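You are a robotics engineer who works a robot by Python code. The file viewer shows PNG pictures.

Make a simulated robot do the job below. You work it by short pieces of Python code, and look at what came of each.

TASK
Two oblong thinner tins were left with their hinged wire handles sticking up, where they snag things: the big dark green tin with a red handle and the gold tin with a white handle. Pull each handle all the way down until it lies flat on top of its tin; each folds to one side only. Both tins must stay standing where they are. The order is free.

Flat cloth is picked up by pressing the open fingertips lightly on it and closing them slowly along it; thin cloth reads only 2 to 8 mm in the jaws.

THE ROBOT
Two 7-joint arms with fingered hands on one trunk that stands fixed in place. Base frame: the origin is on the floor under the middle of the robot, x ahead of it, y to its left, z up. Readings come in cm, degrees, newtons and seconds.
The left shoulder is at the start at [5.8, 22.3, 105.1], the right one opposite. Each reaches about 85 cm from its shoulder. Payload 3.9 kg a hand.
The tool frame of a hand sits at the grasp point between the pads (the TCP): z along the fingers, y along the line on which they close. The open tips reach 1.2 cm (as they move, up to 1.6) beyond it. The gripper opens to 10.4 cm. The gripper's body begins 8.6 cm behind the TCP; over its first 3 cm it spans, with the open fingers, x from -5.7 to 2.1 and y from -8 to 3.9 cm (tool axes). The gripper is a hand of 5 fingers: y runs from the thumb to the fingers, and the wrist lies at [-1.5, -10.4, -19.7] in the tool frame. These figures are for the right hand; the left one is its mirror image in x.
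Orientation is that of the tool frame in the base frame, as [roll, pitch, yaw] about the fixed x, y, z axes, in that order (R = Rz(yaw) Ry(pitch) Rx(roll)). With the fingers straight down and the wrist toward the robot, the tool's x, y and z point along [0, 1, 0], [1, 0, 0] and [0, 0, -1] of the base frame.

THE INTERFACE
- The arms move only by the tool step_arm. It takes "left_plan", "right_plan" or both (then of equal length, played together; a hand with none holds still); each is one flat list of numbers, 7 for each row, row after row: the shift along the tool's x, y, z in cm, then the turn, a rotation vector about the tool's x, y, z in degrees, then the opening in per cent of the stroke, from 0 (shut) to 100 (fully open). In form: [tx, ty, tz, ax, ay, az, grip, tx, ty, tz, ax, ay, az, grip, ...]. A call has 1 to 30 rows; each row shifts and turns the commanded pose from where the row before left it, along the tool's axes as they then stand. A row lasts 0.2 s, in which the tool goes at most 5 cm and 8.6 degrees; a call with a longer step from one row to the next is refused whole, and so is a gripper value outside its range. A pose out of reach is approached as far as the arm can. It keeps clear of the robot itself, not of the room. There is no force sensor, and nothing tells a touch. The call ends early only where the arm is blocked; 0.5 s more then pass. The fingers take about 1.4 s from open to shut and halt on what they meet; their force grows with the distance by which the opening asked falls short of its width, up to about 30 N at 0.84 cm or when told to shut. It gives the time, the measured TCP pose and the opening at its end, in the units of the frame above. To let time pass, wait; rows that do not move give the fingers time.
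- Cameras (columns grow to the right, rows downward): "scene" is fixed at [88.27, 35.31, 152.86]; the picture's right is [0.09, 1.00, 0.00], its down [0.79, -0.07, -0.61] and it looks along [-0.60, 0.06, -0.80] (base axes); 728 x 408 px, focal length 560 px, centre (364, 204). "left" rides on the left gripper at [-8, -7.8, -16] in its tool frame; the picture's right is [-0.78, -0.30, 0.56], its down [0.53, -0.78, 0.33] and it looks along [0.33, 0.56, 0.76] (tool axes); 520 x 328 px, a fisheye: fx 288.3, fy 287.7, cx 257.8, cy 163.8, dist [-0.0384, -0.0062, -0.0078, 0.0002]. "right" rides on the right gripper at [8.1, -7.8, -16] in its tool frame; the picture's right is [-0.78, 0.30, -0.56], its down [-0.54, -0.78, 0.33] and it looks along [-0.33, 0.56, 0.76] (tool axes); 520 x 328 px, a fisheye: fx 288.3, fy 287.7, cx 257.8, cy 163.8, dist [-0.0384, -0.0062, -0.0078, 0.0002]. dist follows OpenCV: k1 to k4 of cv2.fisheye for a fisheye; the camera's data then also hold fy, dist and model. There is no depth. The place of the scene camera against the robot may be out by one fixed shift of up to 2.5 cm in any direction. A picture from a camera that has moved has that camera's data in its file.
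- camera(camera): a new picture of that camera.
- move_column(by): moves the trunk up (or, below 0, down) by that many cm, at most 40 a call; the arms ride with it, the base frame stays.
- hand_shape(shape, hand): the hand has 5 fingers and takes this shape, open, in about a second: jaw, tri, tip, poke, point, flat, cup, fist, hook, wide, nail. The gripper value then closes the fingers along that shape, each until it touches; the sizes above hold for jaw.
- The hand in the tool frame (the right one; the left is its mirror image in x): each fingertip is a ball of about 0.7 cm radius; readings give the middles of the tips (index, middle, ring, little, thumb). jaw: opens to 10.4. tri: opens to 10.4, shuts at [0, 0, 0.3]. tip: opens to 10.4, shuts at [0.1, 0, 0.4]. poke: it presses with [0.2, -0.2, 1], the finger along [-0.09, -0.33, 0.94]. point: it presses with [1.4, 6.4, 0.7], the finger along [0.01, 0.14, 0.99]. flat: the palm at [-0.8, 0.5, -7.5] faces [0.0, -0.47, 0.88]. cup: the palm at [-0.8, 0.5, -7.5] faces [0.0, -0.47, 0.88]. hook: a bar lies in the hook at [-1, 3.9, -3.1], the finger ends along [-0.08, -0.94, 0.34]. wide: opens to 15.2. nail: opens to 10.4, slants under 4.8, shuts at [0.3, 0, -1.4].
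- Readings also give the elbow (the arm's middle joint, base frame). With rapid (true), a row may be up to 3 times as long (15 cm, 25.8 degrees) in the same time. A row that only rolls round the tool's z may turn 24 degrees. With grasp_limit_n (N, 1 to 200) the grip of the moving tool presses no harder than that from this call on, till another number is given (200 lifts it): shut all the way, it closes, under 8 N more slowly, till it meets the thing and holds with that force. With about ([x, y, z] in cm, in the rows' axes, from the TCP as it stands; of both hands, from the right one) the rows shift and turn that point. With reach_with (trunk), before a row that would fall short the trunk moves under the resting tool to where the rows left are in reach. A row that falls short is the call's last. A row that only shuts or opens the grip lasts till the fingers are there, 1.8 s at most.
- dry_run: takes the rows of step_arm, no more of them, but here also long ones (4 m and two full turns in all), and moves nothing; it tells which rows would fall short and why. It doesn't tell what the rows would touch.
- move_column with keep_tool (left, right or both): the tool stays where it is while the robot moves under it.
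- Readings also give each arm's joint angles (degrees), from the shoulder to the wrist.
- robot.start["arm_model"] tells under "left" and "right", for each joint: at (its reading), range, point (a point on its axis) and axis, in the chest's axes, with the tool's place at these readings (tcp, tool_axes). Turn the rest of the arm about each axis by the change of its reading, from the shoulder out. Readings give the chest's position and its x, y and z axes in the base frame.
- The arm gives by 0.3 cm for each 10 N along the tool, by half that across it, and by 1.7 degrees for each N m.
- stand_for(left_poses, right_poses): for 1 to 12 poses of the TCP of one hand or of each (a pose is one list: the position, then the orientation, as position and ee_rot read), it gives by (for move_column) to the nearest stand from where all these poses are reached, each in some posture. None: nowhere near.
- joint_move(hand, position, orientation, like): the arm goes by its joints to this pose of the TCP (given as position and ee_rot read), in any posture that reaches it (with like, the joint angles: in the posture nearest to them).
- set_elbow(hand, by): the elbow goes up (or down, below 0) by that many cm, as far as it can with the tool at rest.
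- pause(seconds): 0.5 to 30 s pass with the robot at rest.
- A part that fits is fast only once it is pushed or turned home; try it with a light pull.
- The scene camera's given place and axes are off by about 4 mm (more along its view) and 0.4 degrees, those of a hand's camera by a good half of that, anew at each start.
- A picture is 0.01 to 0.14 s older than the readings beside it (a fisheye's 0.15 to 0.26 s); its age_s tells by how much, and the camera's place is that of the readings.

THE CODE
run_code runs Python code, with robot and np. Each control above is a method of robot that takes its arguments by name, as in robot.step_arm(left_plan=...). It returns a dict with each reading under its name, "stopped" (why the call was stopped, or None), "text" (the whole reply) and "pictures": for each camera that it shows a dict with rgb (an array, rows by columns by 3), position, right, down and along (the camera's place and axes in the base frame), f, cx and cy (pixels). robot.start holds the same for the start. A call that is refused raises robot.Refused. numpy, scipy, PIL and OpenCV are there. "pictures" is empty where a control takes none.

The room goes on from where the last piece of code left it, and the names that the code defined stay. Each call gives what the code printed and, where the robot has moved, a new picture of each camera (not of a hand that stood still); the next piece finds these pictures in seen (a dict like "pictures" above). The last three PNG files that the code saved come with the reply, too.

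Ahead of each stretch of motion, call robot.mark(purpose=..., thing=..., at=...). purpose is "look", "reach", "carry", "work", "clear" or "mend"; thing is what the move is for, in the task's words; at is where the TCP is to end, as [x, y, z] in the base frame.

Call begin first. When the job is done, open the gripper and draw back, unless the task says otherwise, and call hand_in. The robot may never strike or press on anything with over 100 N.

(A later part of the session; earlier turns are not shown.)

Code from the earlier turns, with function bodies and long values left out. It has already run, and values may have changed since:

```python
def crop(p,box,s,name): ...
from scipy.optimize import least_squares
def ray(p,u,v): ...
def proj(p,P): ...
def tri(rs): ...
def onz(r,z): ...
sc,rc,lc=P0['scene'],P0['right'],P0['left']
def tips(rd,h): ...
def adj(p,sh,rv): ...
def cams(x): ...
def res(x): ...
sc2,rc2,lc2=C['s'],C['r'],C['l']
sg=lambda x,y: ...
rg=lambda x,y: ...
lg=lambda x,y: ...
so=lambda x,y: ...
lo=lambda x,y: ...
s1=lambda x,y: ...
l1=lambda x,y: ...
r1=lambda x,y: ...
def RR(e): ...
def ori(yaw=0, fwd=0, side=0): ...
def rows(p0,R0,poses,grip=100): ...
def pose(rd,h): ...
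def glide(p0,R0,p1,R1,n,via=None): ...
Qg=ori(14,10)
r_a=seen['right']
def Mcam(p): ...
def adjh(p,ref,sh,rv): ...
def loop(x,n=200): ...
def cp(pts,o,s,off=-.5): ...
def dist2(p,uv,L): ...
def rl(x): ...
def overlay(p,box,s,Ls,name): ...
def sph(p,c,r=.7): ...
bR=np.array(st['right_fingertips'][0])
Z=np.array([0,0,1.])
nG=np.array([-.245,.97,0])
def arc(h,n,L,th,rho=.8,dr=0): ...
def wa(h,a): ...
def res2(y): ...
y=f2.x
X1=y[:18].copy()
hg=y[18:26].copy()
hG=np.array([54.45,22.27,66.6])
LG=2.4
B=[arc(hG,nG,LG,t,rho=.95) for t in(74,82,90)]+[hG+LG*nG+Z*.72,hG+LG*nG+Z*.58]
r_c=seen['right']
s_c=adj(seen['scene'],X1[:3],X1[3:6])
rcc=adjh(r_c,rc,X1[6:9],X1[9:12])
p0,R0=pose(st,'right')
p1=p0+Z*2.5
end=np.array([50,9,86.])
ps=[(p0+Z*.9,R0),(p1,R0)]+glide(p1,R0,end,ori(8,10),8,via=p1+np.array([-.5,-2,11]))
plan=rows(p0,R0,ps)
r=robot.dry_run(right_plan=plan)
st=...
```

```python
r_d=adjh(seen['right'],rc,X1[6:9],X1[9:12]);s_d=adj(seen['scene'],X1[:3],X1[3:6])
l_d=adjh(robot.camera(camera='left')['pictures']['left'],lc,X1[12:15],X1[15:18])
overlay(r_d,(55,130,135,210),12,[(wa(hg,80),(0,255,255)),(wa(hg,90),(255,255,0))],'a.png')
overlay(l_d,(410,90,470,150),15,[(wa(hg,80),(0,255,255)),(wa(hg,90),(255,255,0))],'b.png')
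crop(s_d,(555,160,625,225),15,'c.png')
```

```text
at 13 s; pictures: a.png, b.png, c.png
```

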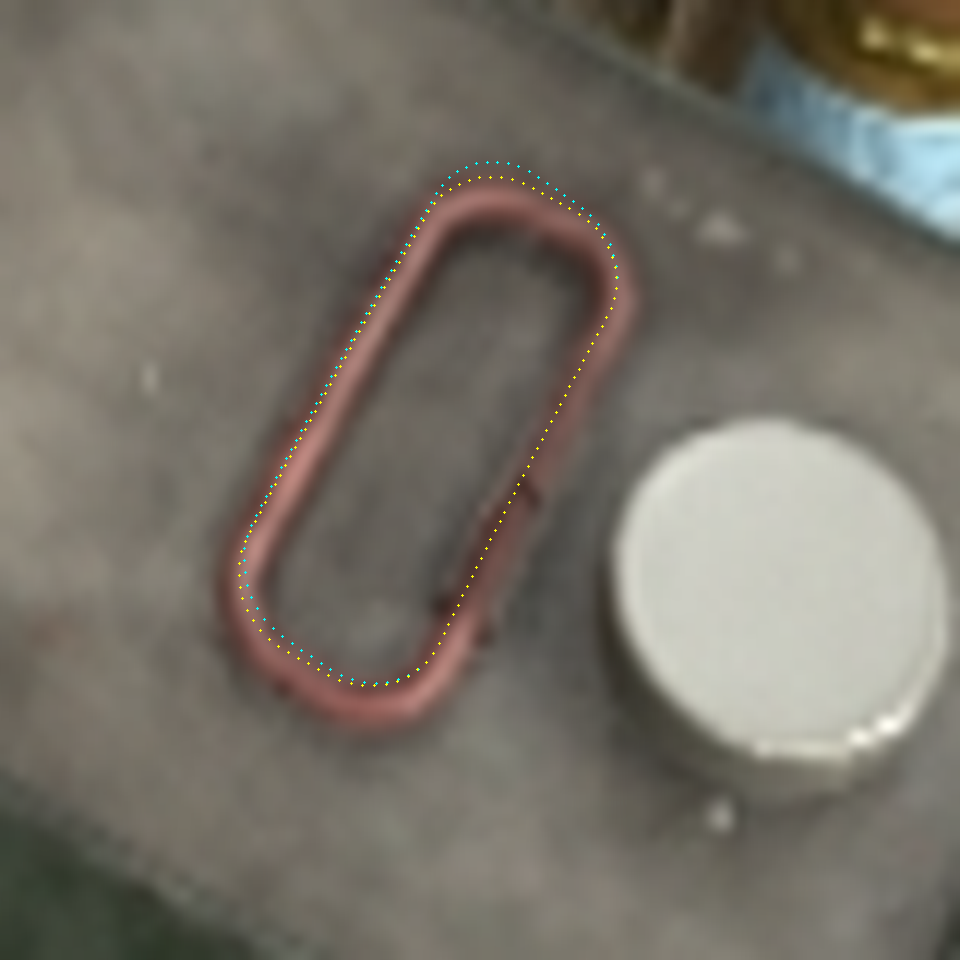

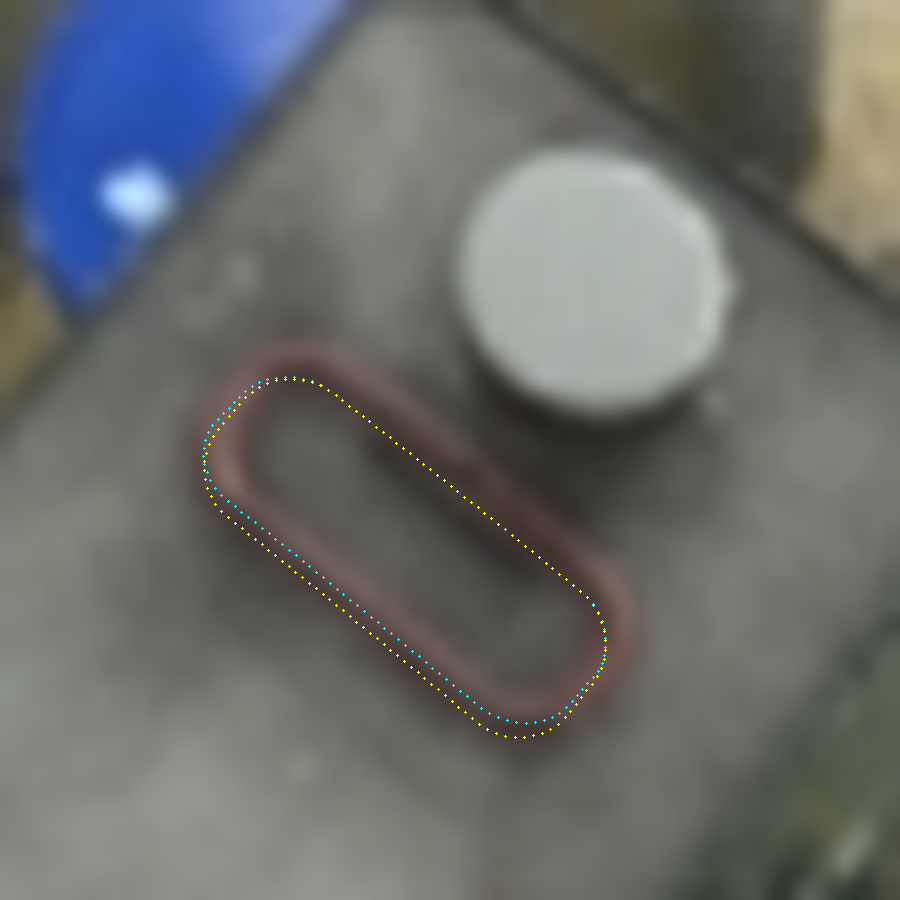

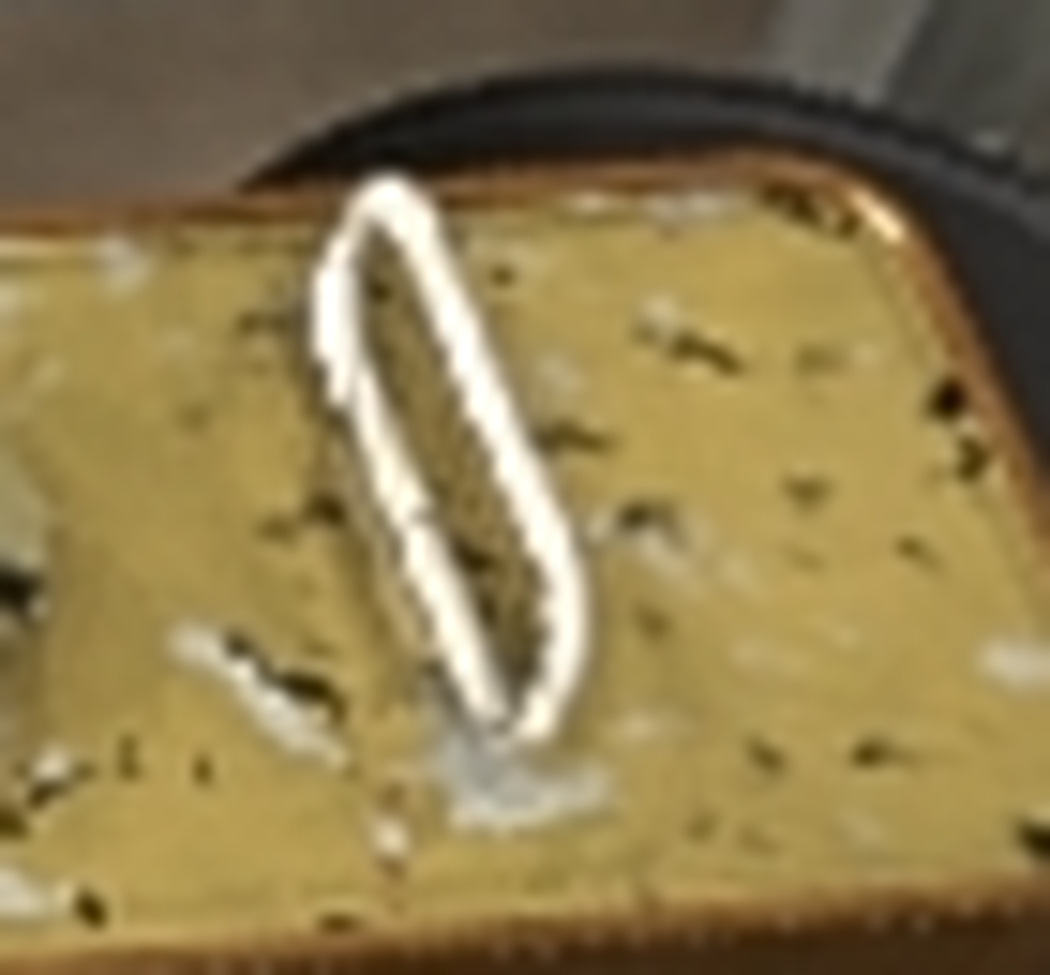

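```python
C=cams(X1);sc2,lc2=C['s'],C['l']
ws=cp([(390,195),(425,250),(470,355),(520,470),(562,580),(562,660),(530,730),(485,700),(445,600),(400,490),(360,400),(335,310),(350,230)],[555,160],15,0)
wl=cp([(208,415),(192,375),(183,340),(195,319),(225,315),(250,330),(265,375),(280,415)],[170,268],7)
def rw(x):
    L=loop(x);return np.r_[dist2(sc2,ws,L),dist2(lc2,wl,L),(x[2]-81.5)/.3]
f=least_squares(rw,[37,73.4,81.5,0,0,6.2,2.4,.9]);print(f.x,f.fun);hw=f.x
crop(r_a,(225,130,275,190),14,'a.png')
crop(r_d,(180,105,225,165),14,'b.png')
crop(rc2,(205,175,280,230),12,'c.png')
```

```text
[37.04 73.32 81.45  0.59 -1.91  6.17  2.49  0.75] [ 0.19  0.16  0.12  0.1   0.19  0.08  0.14  0.14  0.08  0.14  0.06  0.15  0.24  0.37  0.25  0.22  0.17  0.09  0.06  0.13  0.29 -0.16]
at 13 s; pictures: a.png, b.png, c.png
```

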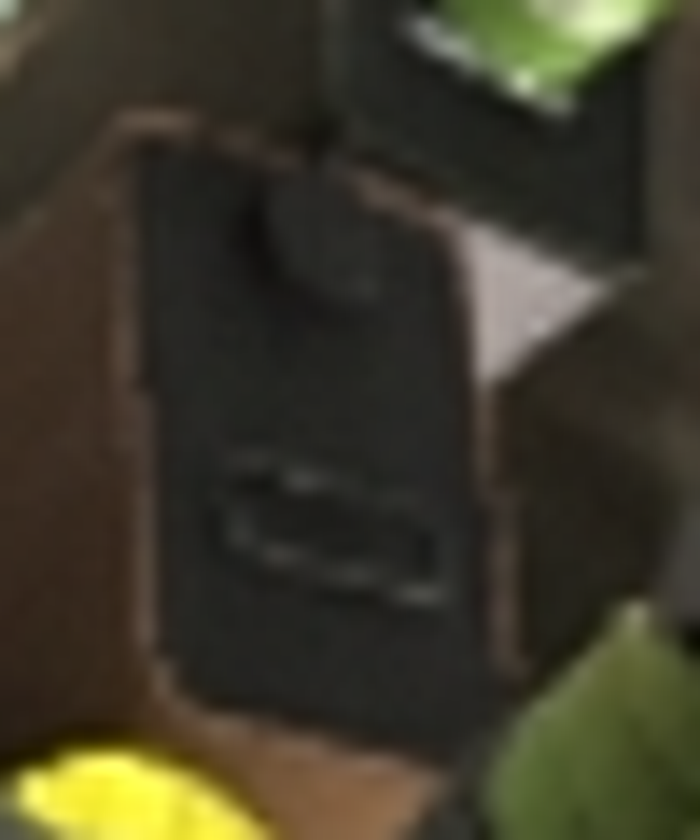

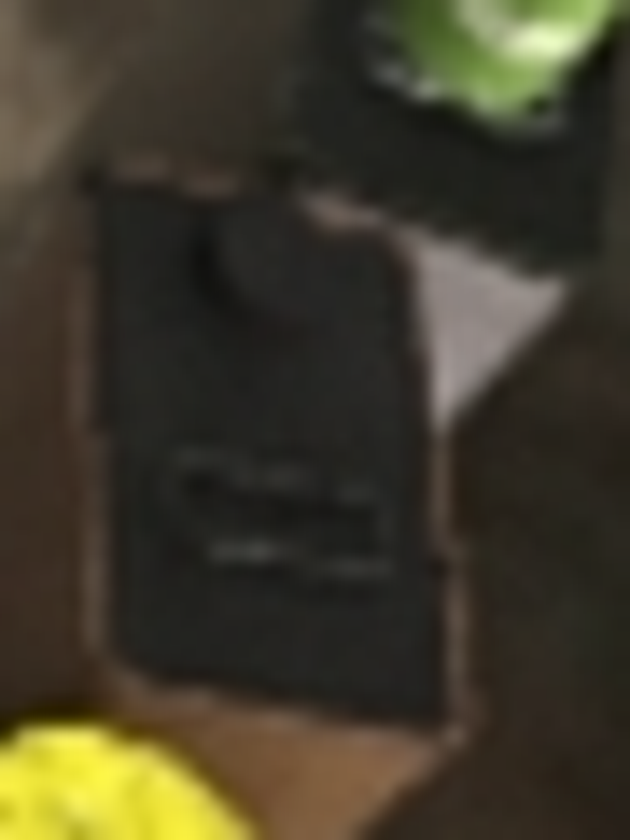

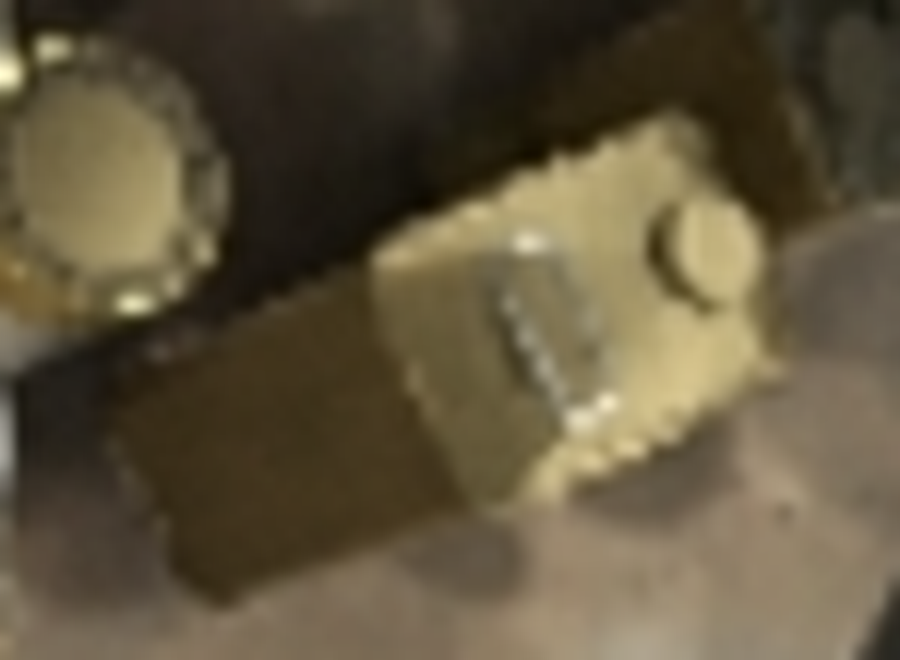

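```python
hW=np.array([37.04,73.33,81.45]);nW=np.array([-.01,1,0]);LW=2.47
Qw=ori(45,15);bL=np.array([-.25,.05,.3])
tgt=hW-1.6*nW+Z*6.5-Qw.apply(bL)
p0,R0=pose(st,'left')
test=glide(p0,R0,tgt,Qw,11,via=[38,66,100])+[(b-Qw.apply(bL),Qw) for b in(hW-1.5*nW+Z*2.3,hW+2.5*nW+Z*.5,hW+2.5*nW+Z*8)]
r=robot.dry_run(left_plan=rows(p0,R0,test));print(r['text'])
if 'every row' in r['text']:
    robot.mark(purpose='reach',thing='white handle of the gold tin',at=[float(v) for v in tgt])
    st=robot.hand_shape(shape='poke',hand='left')
    p0,R0=pose(st,'left')
    st=robot.step_arm(left_plan=rows(p0,R0,glide(p0,R0,tgt,Qw,11,via=[38,66,100])));print(st['text']);print(tgt,tips(st,'left'))
```

```text
every row is in reach
left fingertips at the last pose, as now bent (base frame): [[41.2, 79.3, 91.2], [40.0, 80.6, 91.1], [38.8, 81.8, 91.5], [37.2, 82.3, 93.3], [32.7, 71.8, 88.2]]
clock: 17.5
left_position: [36.7, 71.57, 88.57]
left_ee_rot: [165.1, -0.2, 135.0]
left_gripper_width: 0.0
left_shape: poke
left_fingertips: [[-0.38, -0.04, 0.29], [0.92, -0.41, -4.71], [2.51, -0.72, -5.49], [3.65, -0.9, -6.18], [-0.72, -0.34, -4.18]]
left_joint angles: [8.8, 49.4, 53.7, 99.7, 31.2, -83.3, 8.2]
left_elbow: [6.73, 48.24, 85.07]
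right_position: [50.06, 8.96, 85.27]
right_ee_rot: [170.4, -0.3, 98.0]
right_gripper_width: 0.01
right_shape: poke
right_fingertips: [[0.16, 0.15, 0.26], [-0.92, -0.38, -4.73], [-2.47, -0.66, -5.62], [-3.71, -0.87, -6.17], [0.62, -0.36, -4.09]]
right_joint angles: [94.0, 8.2, -88.1, 105.5, -141.8, 90.8, -92.2]
right_elbow: [38.19, -24.98, 101.91]
left joints allow a turn about the tool's z of: [90.0, -180.0]
trunk travel left (down, up): [-17.5, 21.6]
chest position: [1.82, 0.31, 105.57]
chest axes: [[0.9858, -0.0004, -0.1678], [0.0, 1.0, -0.0026], [0.1678, 0.0025, 0.9858]]
[36.79 71.82 88.23] [[36.99 71.33 88.28]
 [34.92 71.07 93.02]
 [33.45 71.84 93.7 ]
 [32.39 72.4  94.32]
 [36.23 70.06 92.52]]
at 18 s; pictures: scene, left
```

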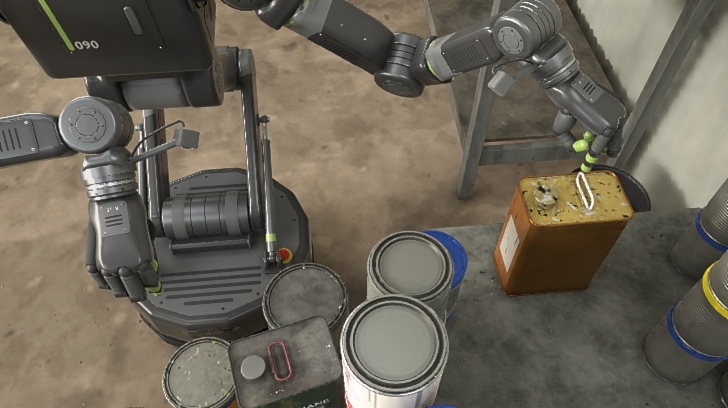

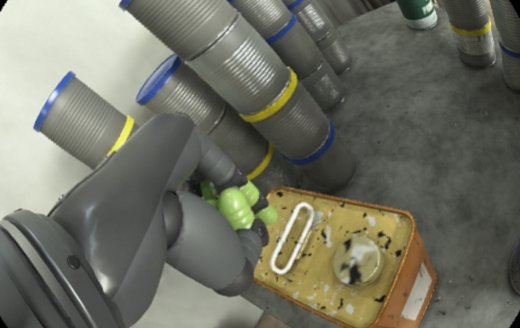

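```python
l_a=seen['left'];la=adjh(l_a,lc,X1[12:15],X1[15:18]);s_e=adj(seen['scene'],X1[:3],X1[3:6])
crop(la,(245,185,355,295),9,'a.png')
overlay(la,(240,175,440,328),5,[(wa(hw,hw[4]),(255,0,0)),(wa(hw,90),(0,0,255))],'b.png')
overlay(s_e,(545,125,635,225),10,[(wa(hw,hw[4]),(255,0,0)),(sph(s_e,tips(st,'left')[0]),(0,0,255))],'c.png')
```

```text
at 18 s; pictures: a.png, b.png, c.png
```

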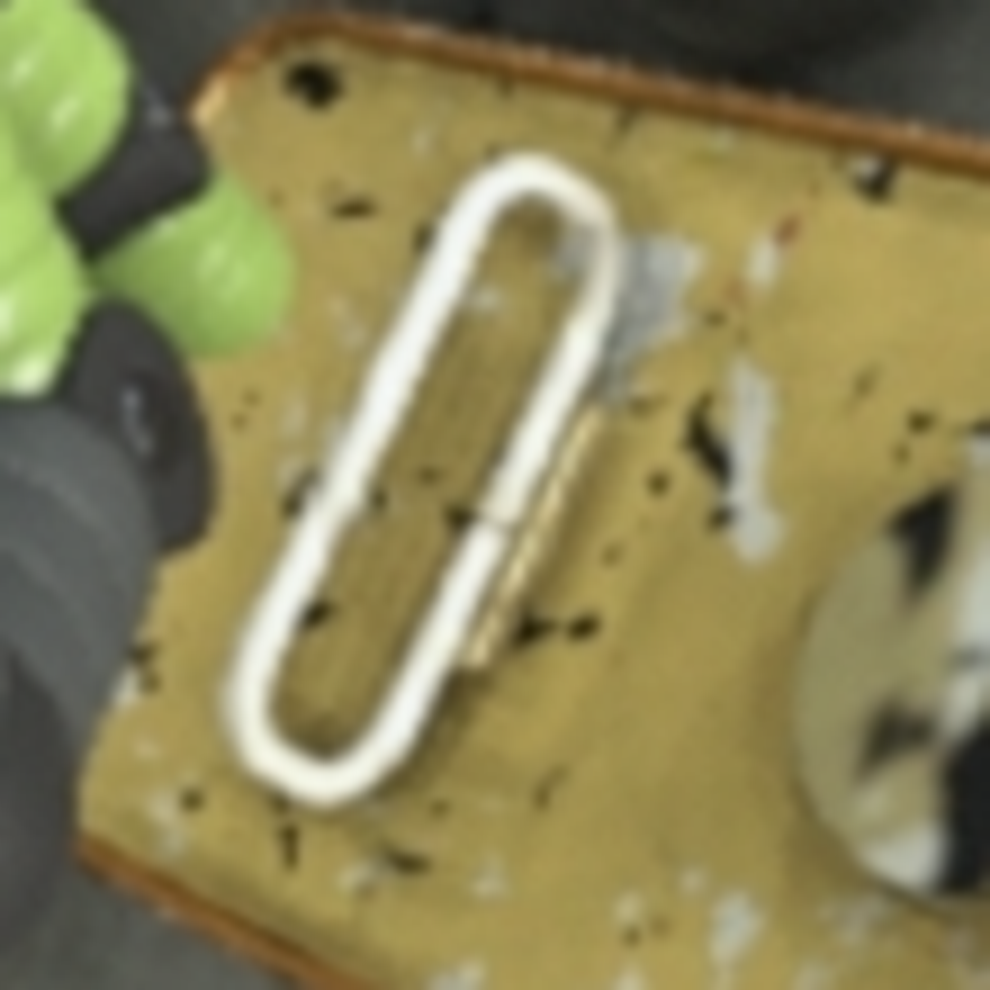

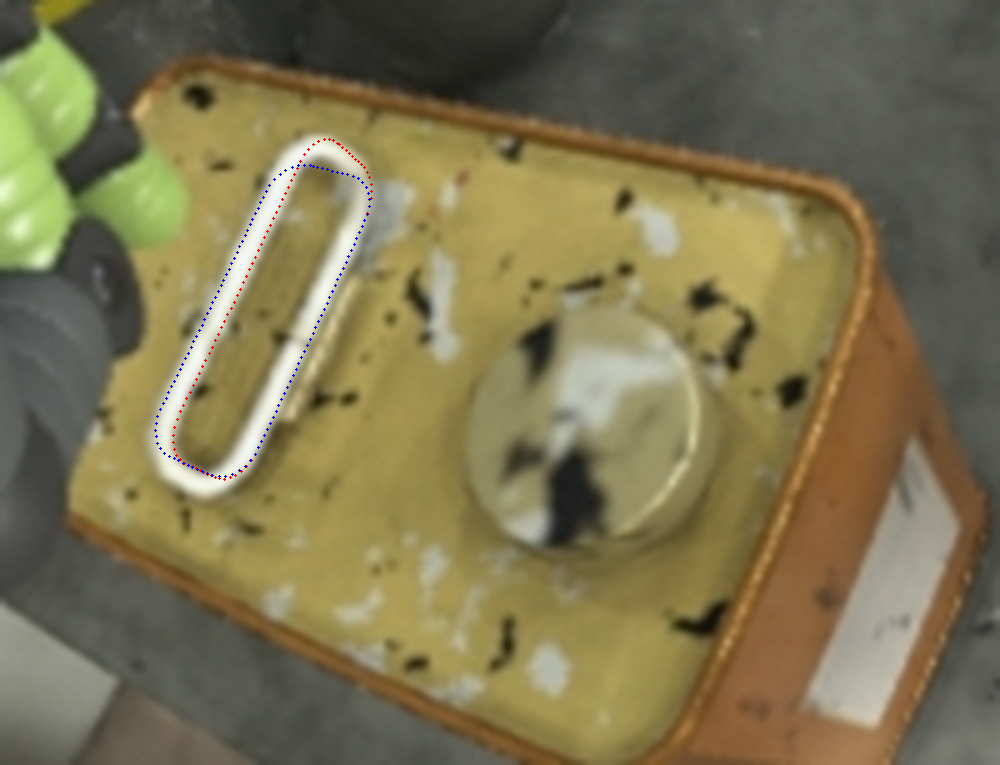

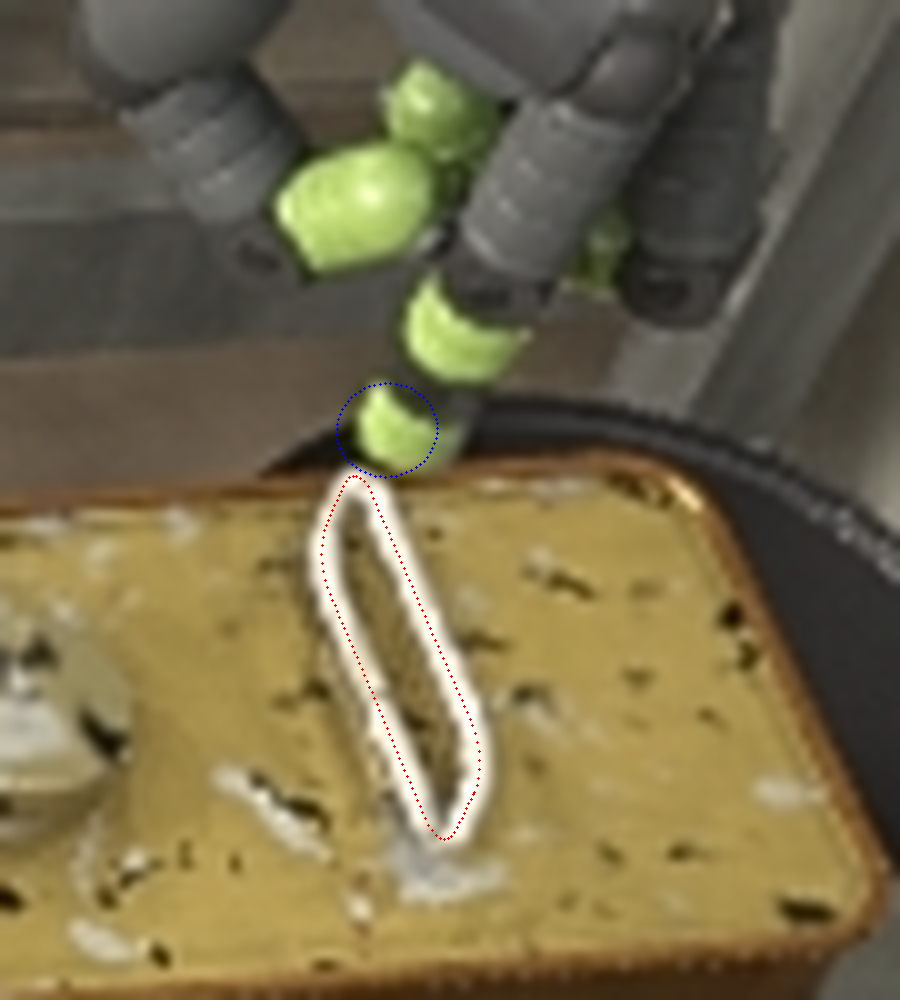

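```python
hW=np.array([36.98,73.42,81.45]);bL=np.array(st['left_fingertips'][0])
B=[hW-1.75*nW+Z*z for z in(5.9,4.6,3.4)]+[hW-1.5*nW+Z*2.6,hW-1.2*nW+Z*2.3]+[arc(hW,nW,LW,t,rho=.9,dr=-.2) for t in(0,6,12)]
ps=[(b-Qw.apply(bL),Qw) for b in B]
plan=rows(*pose(st,'left'),ps);print(np.array(B))
r=robot.dry_run(left_plan=plan);print(r['text'])
if 'every row' in r['text']:
    robot.mark(purpose='work',thing='white handle of the gold tin',at=[float(v) for v in ps[-1][0]])
    st=robot.step_arm(left_plan=plan);print(st['text']);print(B[-1],tips(st,'left')[0])
    s_f=adj(robot.camera(camera='scene')['pictures']['scene'],X1[:3],X1[3:6])
    lb=adjh(robot.camera(camera='left')['pictures']['left'],lc,X1[12:15],X1[15:18])
    overlay(s_f,(525,145,645,235),8,[(wa(hw,hw[4]),(255,0,0)),(wa(hw,14),(0,0,255))],'a.png')
    overlay(lb,(220,150,420,328),5,[(wa(hw,hw[4]),(255,0,0)),(wa(hw,14),(0,0,255))],'b.png')
```

```text
[[37.   71.67 87.35]
 [37.   71.67 86.05]
 [37.   71.67 84.85]
 [36.99 71.92 84.05]
 [36.99 72.22 83.75]
 [36.99 72.52 83.72]
 [36.99 72.76 83.8 ]
 [36.98 73.01 83.86]]
every row is in reach
left fingertips at the last pose, as now bent (base frame): [[37.1, 73.2, 83.7], [35.0, 72.8, 88.4], [33.5, 73.6, 89.1], [32.4, 74.2, 89.7], [36.3, 72.0, 87.9]]
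clock: 19.7
left_position: [36.93, 73.31, 84.08]
left_ee_rot: [164.8, 0.4, 134.9]
left_gripper_width: 0.0
left_shape: poke
left_fingertips: [[-0.38, -0.04, 0.29], [0.92, -0.41, -4.71], [2.51, -0.72, -5.49], [3.65, -0.9, -6.18], [-0.72, -0.34, -4.18]]
left_joint angles: [7.6, 45.8, 53.6, 94.9, 30.4, -75.7, 4.9]
left_elbow: [5.96, 47.23, 83.26]
right_position: [50.06, 8.96, 85.26]
right_ee_rot: [170.4, -0.3, 98.0]
right_gripper_width: 0.01
right_shape: poke
right_fingertips: [[0.16, 0.15, 0.26], [-0.92, -0.38, -4.73], [-2.47, -0.66, -5.62], [-3.71, -0.87, -6.17], [0.62, -0.36, -4.09]]
right_joint angles: [94.0, 8.2, -88.1, 105.5, -141.8, 90.8, -92.3]
right_elbow: [38.19, -24.98, 101.91]
left joints allow a turn about the tool's z of: [90.0, -160.0]
trunk travel left (down, up): [-17.5, 21.6]
chest position: [1.82, 0.31, 105.57]
chest axes: [[0.9858, -0.0004, -0.1679], [0.0, 1.0, -0.0026], [0.1679, 0.0025, 0.9858]]
[36.98 73.01 83.86] [37.23 73.07 83.79]
at 20 s; pictures: scene, left, a.png, b.png
```

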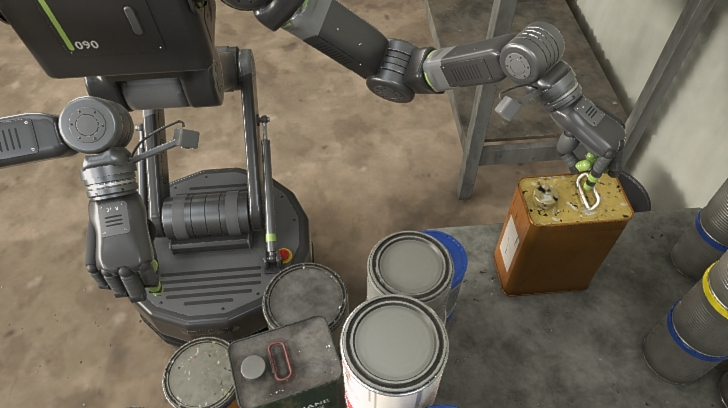

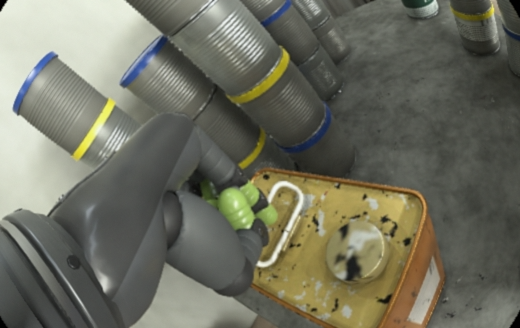

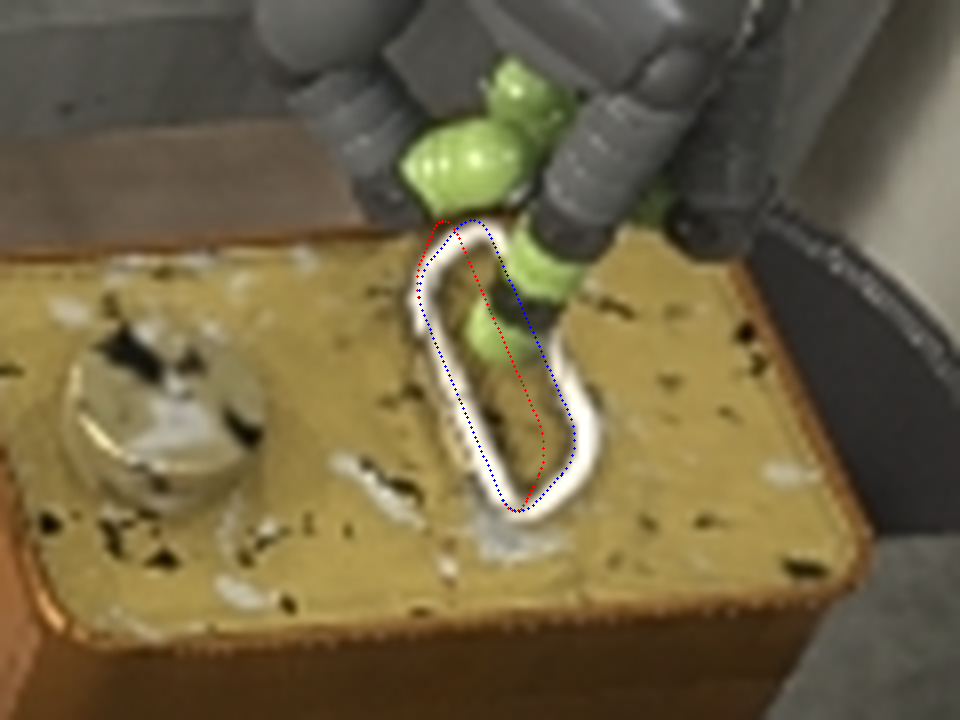

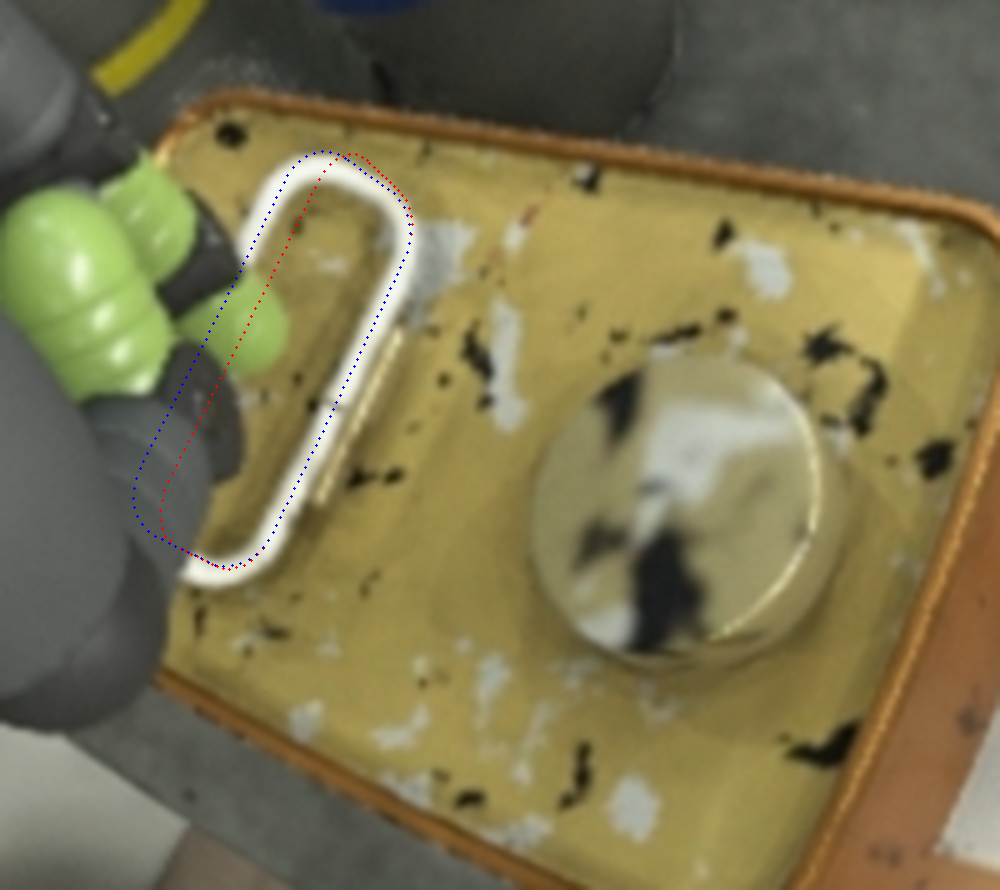

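```python
hW=np.array([37.1,73.4,81.45]);LW=2.45
B=[arc(hW,nW,LW,t,rho=.95,dr=-.2*(1-t/90)) for t in(24,34,44,54,64,74,82,90)]+[hW+LW*nW+Z*.78,hW+LW*nW+Z*.65]
ps=[(b-Qw.apply(bL),Qw) for b in B]
plan=rows(*pose(st,'left'),ps);print(np.array(B))
r=robot.dry_run(left_plan=plan);print(r['text'])
if 'every row' in r['text']:
    robot.mark(purpose='work',thing='white handle of the gold tin',at=[float(v) for v in ps[-1][0]])
    st=robot.step_arm(left_plan=plan);print(st['text']);print(B[-1],tips(st,'left')[0])
    s_f=adj(robot.camera(camera='scene')['pictures']['scene'],X1[:3],X1[3:6])
    lb=adjh(robot.camera(camera='left')['pictures']['left'],lc,X1[12:15],X1[15:18])
    overlay(s_f,(525,145,645,235),8,[(wa(hw,80),(255,0,0)),(wa(hw,90),(0,0,255))],'a.png')
    overlay(lb,(220,150,420,328),5,[(wa(hw,80),(255,0,0)),(wa(hw,90),(0,0,255))],'b.png')
```

```text
[[37.1  73.47 83.94]
 [37.09 73.91 83.91]
 [37.09 74.35 83.8 ]
 [37.09 74.76 83.61]
 [37.08 75.13 83.35]
 [37.08 75.46 83.03]
 [37.08 75.68 82.73]
 [37.08 75.85 82.4 ]
 [37.08 75.85 82.23]
 [37.08 75.85 82.1 ]]
every row is in reach
left fingertips at the last pose, as now bent (base frame): [[36.9, 76.0, 82.0], [34.9, 75.6, 86.8], [33.4, 76.4, 87.5], [32.3, 77.0, 88.1], [36.1, 74.7, 86.2]]
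clock: 22.1
left_position: [36.69, 76.18, 82.39]
left_ee_rot: [165.1, -0.1, 135.5]
left_gripper_width: 0.0
left_shape: poke
left_fingertips: [[-0.38, -0.04, 0.29], [0.92, -0.41, -4.71], [2.51, -0.72, -5.49], [3.65, -0.9, -6.18], [-0.72, -0.34, -4.18]]
left_joint angles: [8.3, 47.1, 53.3, 87.9, 31.1, -71.3, 1.9]
left_elbow: [6.56, 47.44, 83.79]
right_position: [50.06, 8.96, 85.26]
right_ee_rot: [170.4, -0.3, 98.0]
right_gripper_width: 0.01
right_shape: poke
right_fingertips: [[0.16, 0.15, 0.26], [-0.92, -0.38, -4.73], [-2.47, -0.66, -5.62], [-3.71, -0.87, -6.17], [0.62, -0.36, -4.09]]
right_joint angles: [94.0, 8.3, -88.1, 105.5, -141.8, 90.8, -92.2]
right_elbow: [38.19, -24.98, 101.91]
left joints allow a turn about the tool's z of: [80.0, -140.0]
trunk travel left (down, up): [-17.5, 21.6]
chest position: [1.82, 0.32, 105.57]
chest axes: [[0.9858, -0.0005, -0.1679], [0.0, 1.0, -0.0027], [0.1679, 0.0026, 0.9858]]
[37.08 75.85 82.1 ] [36.99 75.94 82.1 ]
at 22 s; pictures: scene, left, a.png, b.png
```

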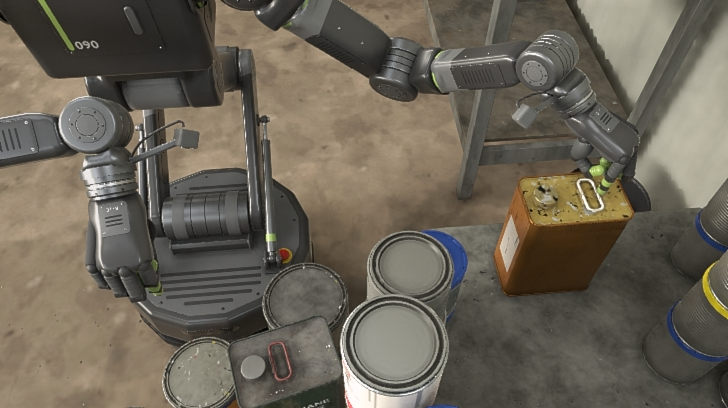

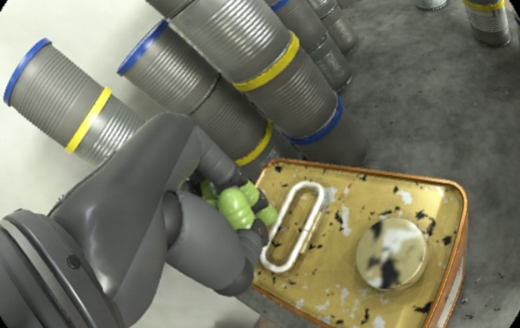

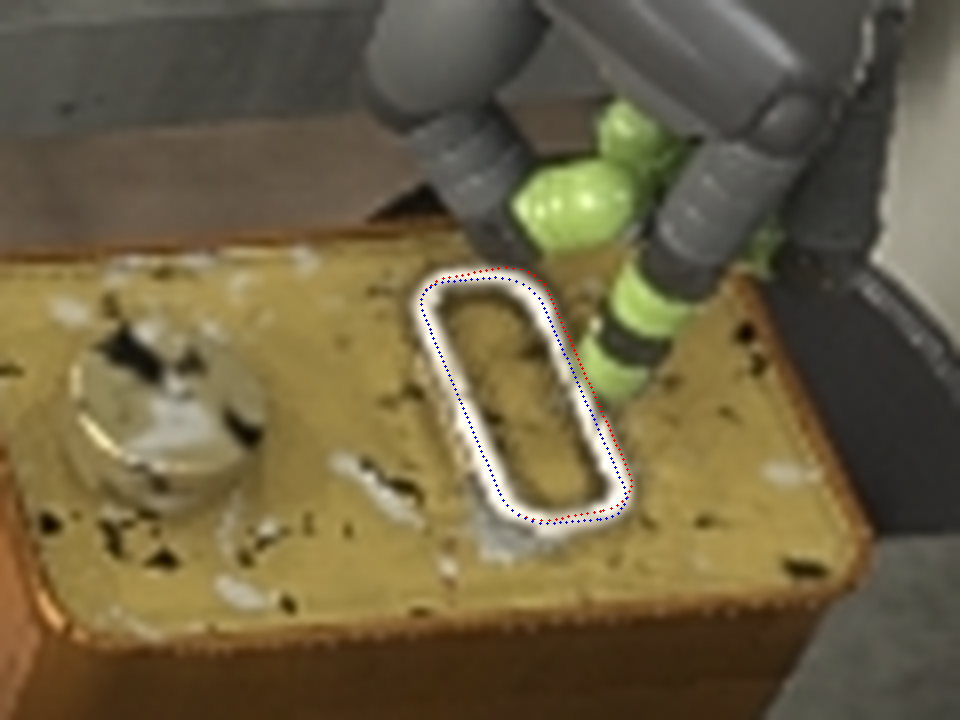

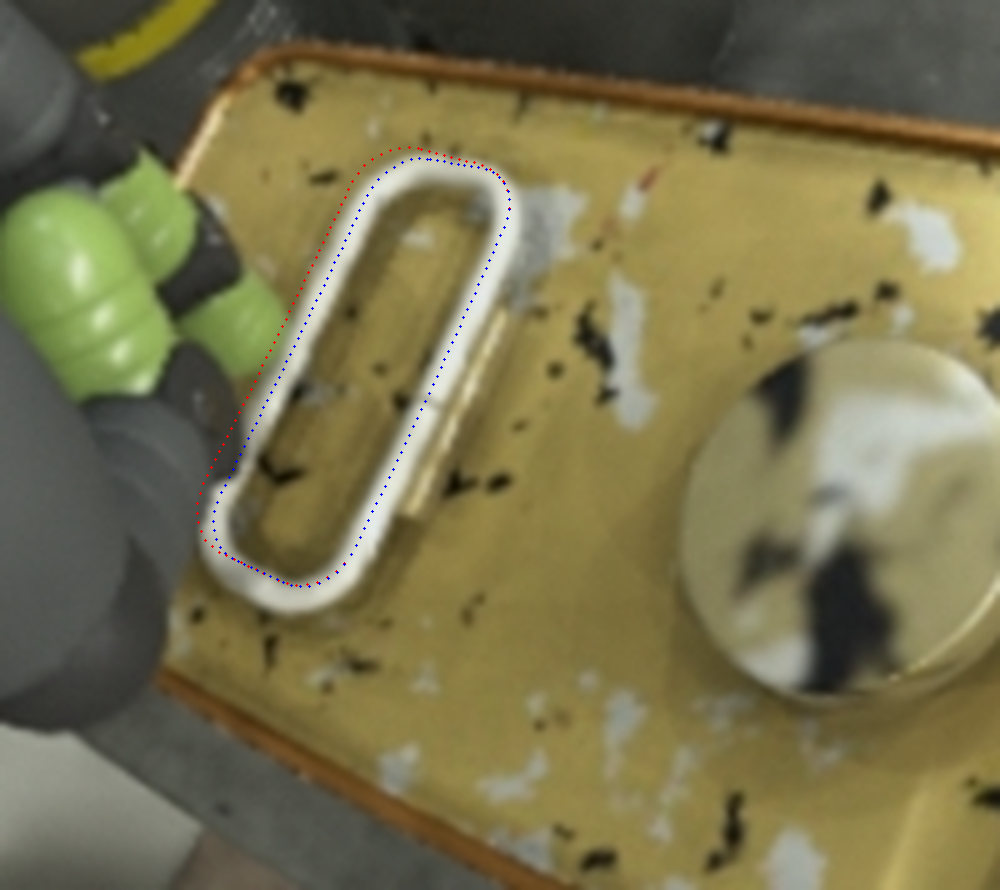

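```python
l_c=seen['left'];s_c2=seen['scene']
from scipy.ndimage import map_coordinates
def wire_pts(p,h,ang,half,chan=2):
    q=h.copy();q[4]=ang;L=loop(q);U=proj(p,L);n=len(U);off=0 if p.get('model')=='fisheye' else -.5
    im=p['rgb'].astype(float).min(axis=2);out=[]
    for i in range(0,n,10):
        t=U[(i+3)%n]-U[i-3];t/=np.linalg.norm(t);nn=np.array([-t[1],t[0]])
        s=np.linspace(-half,half,81);P=U[i]+s[:,None]*nn
        v=map_coordinates(im,[P[:,1]+off,P[:,0]+off],order=1)
        k=v.argmax();thr=(v[k]+np.percentile(v,15))/2
        if v[k]<175:continue
        a=k
        while a>0 and v[a]>thr:a-=1
        b=k
        while b<80 and v[b]>thr:b+=1
        if a==0 or b==80:continue
        out.append(np.r_[U[i]+nn*(s[a]+s[b])/2,s[b]-s[a]])
    out=np.array(out);w=np.median(out[:,2])
    return out[abs(out[:,2]-w)<.25*w,:2]
lcc=adjh(l_c,lc,X1[12:15],X1[15:18]);scc=adj(s_c2,X1[:3],X1[3:6])
W={'a':wire_pts(la,hw,hw[4],8),'c':wire_pts(lcc,hw,90,9),'s0':wire_pts(s_d,hw,hw[4],4),'s1':wire_pts(scc,hw,90,4)}
print({k:len(v) for k,v in W.items()})
def A5(x,y):return (240+x/5-.5,175+y/5-.5)
def C5(x,y):return (220+x/5-.5,150+y/5-.5)
def S8(x,y):return (525+x/8,145+y/8)
mk=[[('a',A5(198,95)),('c',C5(292,96)),('s',S8(804,568))],
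    [('a',A5(511,149)),('c',C5(718,136)),('s',S8(413,611))],
    [('a',A5(624,200)),('c',C5(879,197)),('s',S8(287,603))],
    [('a',A5(349,398)),('c',C5(498,482)),('s',S8(372,404))],
    [('a',A5(391,318)),('c',C5(555,370))],
    [('a',A5(131,494)),('c',C5(197,614))],
    [('a',A5(221,163)),('c',C5(323,177)),('s',S8(708,521))]]
def res3(z):
    Cc={'a':adjh(l_a,lc,X1[12:15]+z[0:3]+z[6:9],X1[15:18]+z[3:6]),'c':adjh(l_c,lc,X1[12:15]+z[0:3]-z[6:9],X1[15:18]+z[3:6]+z[9:12]),'s':adj(sc,X1[:3]+z[12:15],X1[3:6])}
    r=[z[0:3]/.15,z[3:6]/.2,z[6:9]/.05,z[9:12]/.1,z[12:15]/.15];Xs=[]
    for o in mk:
        X,_=tri([ray(Cc[c],*uv) for c,uv in o]);Xs.append(X)
        for c,uv in o:r.append((proj(Cc[c],X)[0]-uv)/.5)
    h=z[15:23];h2=h.copy();h2[4]=z[23];L=loop(h);L2=loop(h2)
    def sd(p,uv,L):
        q=proj(p,L);i=np.argmin(np.linalg.norm(q[None]-uv[:,None],axis=2),axis=1);t=q[(i+1)%len(q)]-q[i-1];t/=np.linalg.norm(t,axis=1)[:,None]
        d=uv-q[i];return d[:,0]*t[:,1]-d[:,1]*t[:,0]
    r+=[sd(Cc['a'],W['a'],L)/.6,sd(Cc['s'],W['s0'],L)/.4,sd(Cc['c'],W['c'],L2)/.6,sd(Cc['s'],W['s1'],L2)/.4]
    res3.X=np.array(Xs);return np.concatenate(r)
f3=least_squares(res3,np.r_[np.zeros(15),hw,90],loss='soft_l1',max_nfev=60);z=f3.x;res3(z)
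print(z[:15],z[15:],np.sqrt(np.mean(f3.fun**2)));print(res3.X)
print('sd',np.sqrt(np.diag(np.linalg.inv(f3.jac.T@f3.jac)))[15:])
h2=z[15:23].copy();h2[4]=z[23];L2=loop(h2);b=tips(st,'left')[0];i=np.argmin(np.linalg.norm(L2-b,axis=1));print(b,L2[i],np.linalg.norm(b-L2[i]))
```

```text
{'a': 49, 'c': 45, 's0': 42, 's1': 43}
[ 0.02 -0.03 -0.07 -0.02  0.05 -0.01 -0.04 -0.02 -0.14  0.02 -0.04 -0.01 -0.05 -0.01  0.06] [36.93 73.34 81.42  0.22  0.52  6.26  2.36  0.93 85.47] 0.5165398203065649
[[41.13 79.03 80.84]
 [41.45 71.14 80.9 ]
 [41.01 68.71 80.8 ]
 [36.29 72.1  80.87]
 [37.96 72.38 80.51]
 [33.02 75.78 80.84]
 [39.84 77.57 80.83]]
sd [0.14 0.15 0.2  0.23 0.59 0.05 0.03 0.05 1.29]
[36.99 75.94 82.1 ] [36.99 75.69 81.61] 0.5496557606157274
at 22 s; pictures: none, as the robot has not moved
```

```python
B=[np.array(b) for b in([37,75.8,82.42],[37,75.45,82.55],[37,75.42,82.22],[37,75.42,81.95])]
p0,R0=pose(st,'left')
ps=[(b-R0.apply(bL),R0) for b in B]
robot.mark(purpose='work',thing='white handle of the gold tin',at=[float(v) for v in ps[-1][0]])
st=robot.step_arm(left_plan=rows(p0,R0,ps));print(st['text']);print(B[-1],tips(st,'left')[0])
s_f=adj(robot.camera(camera='scene')['pictures']['scene'],X1[:3],X1[3:6])
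lb=adjh(robot.camera(camera='left')['pictures']['left'],lc,X1[12:15],X1[15:18])
hw2=z[15:23].copy()
crop(s_f,(525,145,645,235),8,'a.png')
crop(lb,(220,150,420,328),5,'b.png')
```

```text
clock: 23.3
left_position: [36.7, 75.59, 82.29]
left_ee_rot: [165.0, -0.1, 135.5]
left_gripper_width: 0.0
left_shape: poke
left_fingertips: [[-0.19, 0.01, 0.31], [0.92, -0.41, -4.71], [2.51, -0.72, -5.49], [3.65, -0.9, -6.18], [-0.72, -0.34, -4.18]]
left_joint angles: [8.1, 46.4, 53.2, 89.1, 30.6, -71.7, 2.5]
left_elbow: [6.54, 47.21, 83.81]
right_position: [50.04, 8.95, 85.28]
right_ee_rot: [170.4, -0.3, 98.0]
right_gripper_width: 0.01
right_shape: poke
right_fingertips: [[0.16, 0.15, 0.26], [-0.92, -0.38, -4.73], [-2.47, -0.66, -5.62], [-3.71, -0.87, -6.17], [0.62, -0.36, -4.09]]
right_joint angles: [94.0, 8.2, -88.1, 105.5, -141.8, 90.8, -92.3]
right_elbow: [38.19, -24.98, 101.91]
left joints allow a turn about the tool's z of: [90.0, -150.0]
trunk travel left (down, up): [-17.5, 21.6]
chest position: [2.02, 0.19, 105.62]
chest axes: [[0.9859, -0.0003, -0.1675], [-0.0001, 1.0, -0.0024], [0.1675, 0.0023, 0.9859]]
[37.   75.42 81.95] [36.9  75.52 81.99]
at 23 s; pictures: scene, left, a.png, b.png
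```

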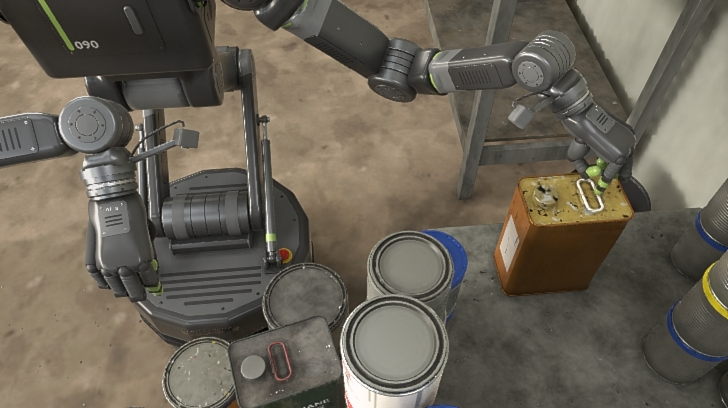

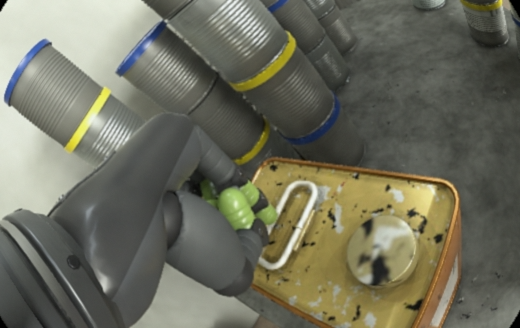

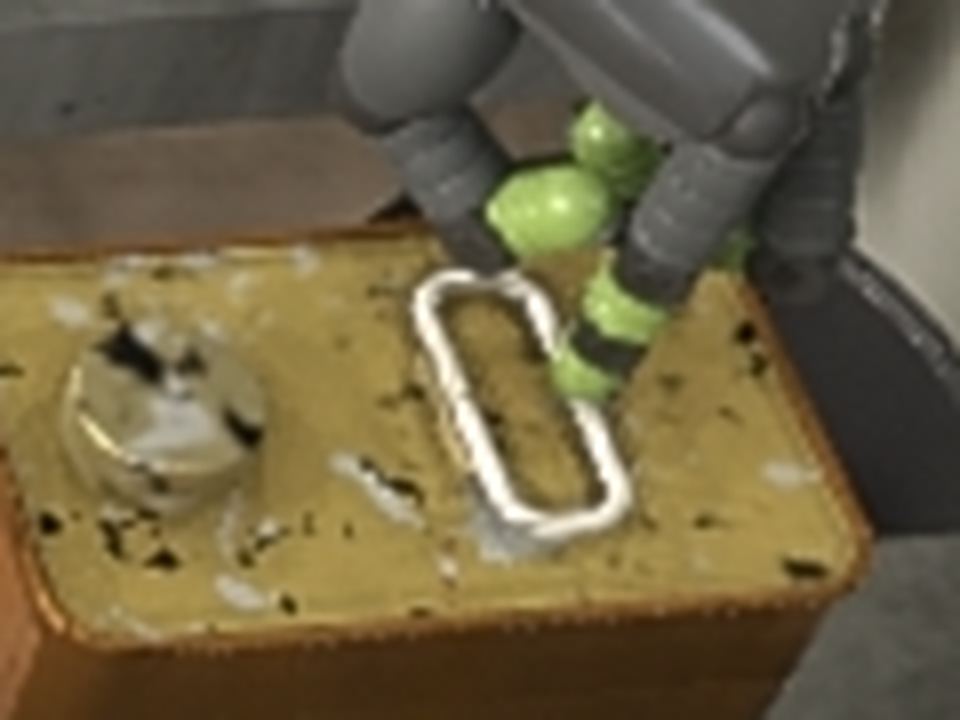

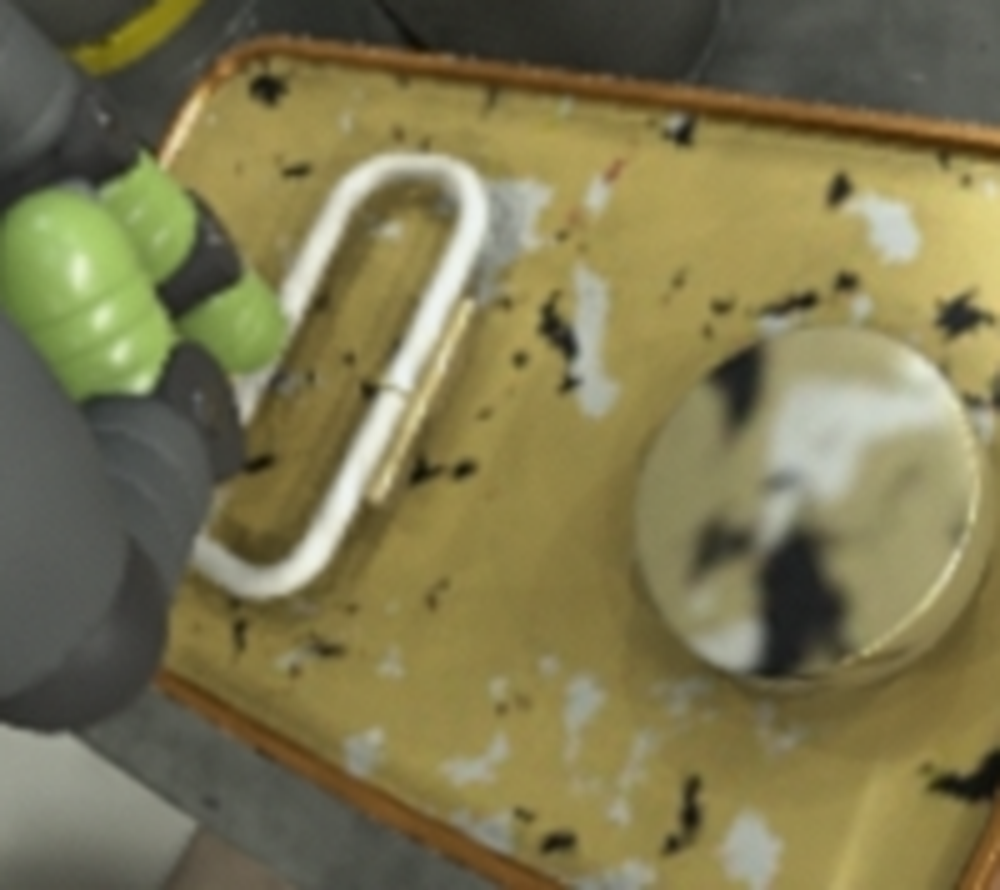

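```python
l_c=seen['left'];s_c2=seen['scene']
lcc=adjh(l_c,lc,X1[12:15],X1[15:18]);scc=adj(s_c2,X1[:3],X1[3:6])
W['c']=wire_pts(lcc,hw2,92,9);W['s1']=wire_pts(scc,hw2,92,4)
new=[(267,89),(682,129),(839,189),(464,468),(520,359),None,(296,170)]
mk2=[]
for o,nw in zip(mk,new):
    if nw: mk2.append([(c,C5(*nw) if c=='c' else uv) for c,uv in o])
mk=mk2
f3=least_squares(res3,z,loss='soft_l1',max_nfev=60);z=f3.x;res3(z)
print(len(W['c']),len(W['s1']),z[:15],z[15:],np.sqrt(np.mean(f3.fun**2)));print(res3.X)
```

```text
34 39 [-0.03 -0.04 -0.04 -0.03 -0.01 -0.    0.02 -0.05 -0.06  0.03 -0.01  0.02 -0.01  0.05  0.05] [36.98 73.37 81.44  0.04  0.58  6.29  2.36  0.92 88.05] 0.4615685429452588
[[41.2  79.05 80.91]
 [41.52 71.16 80.94]
 [41.07 68.72 80.83]
 [36.35 72.12 80.9 ]
 [37.92 72.08 81.01]
 [39.9  77.6  80.87]]
at 23 s; pictures: none, as the robot has not moved
```

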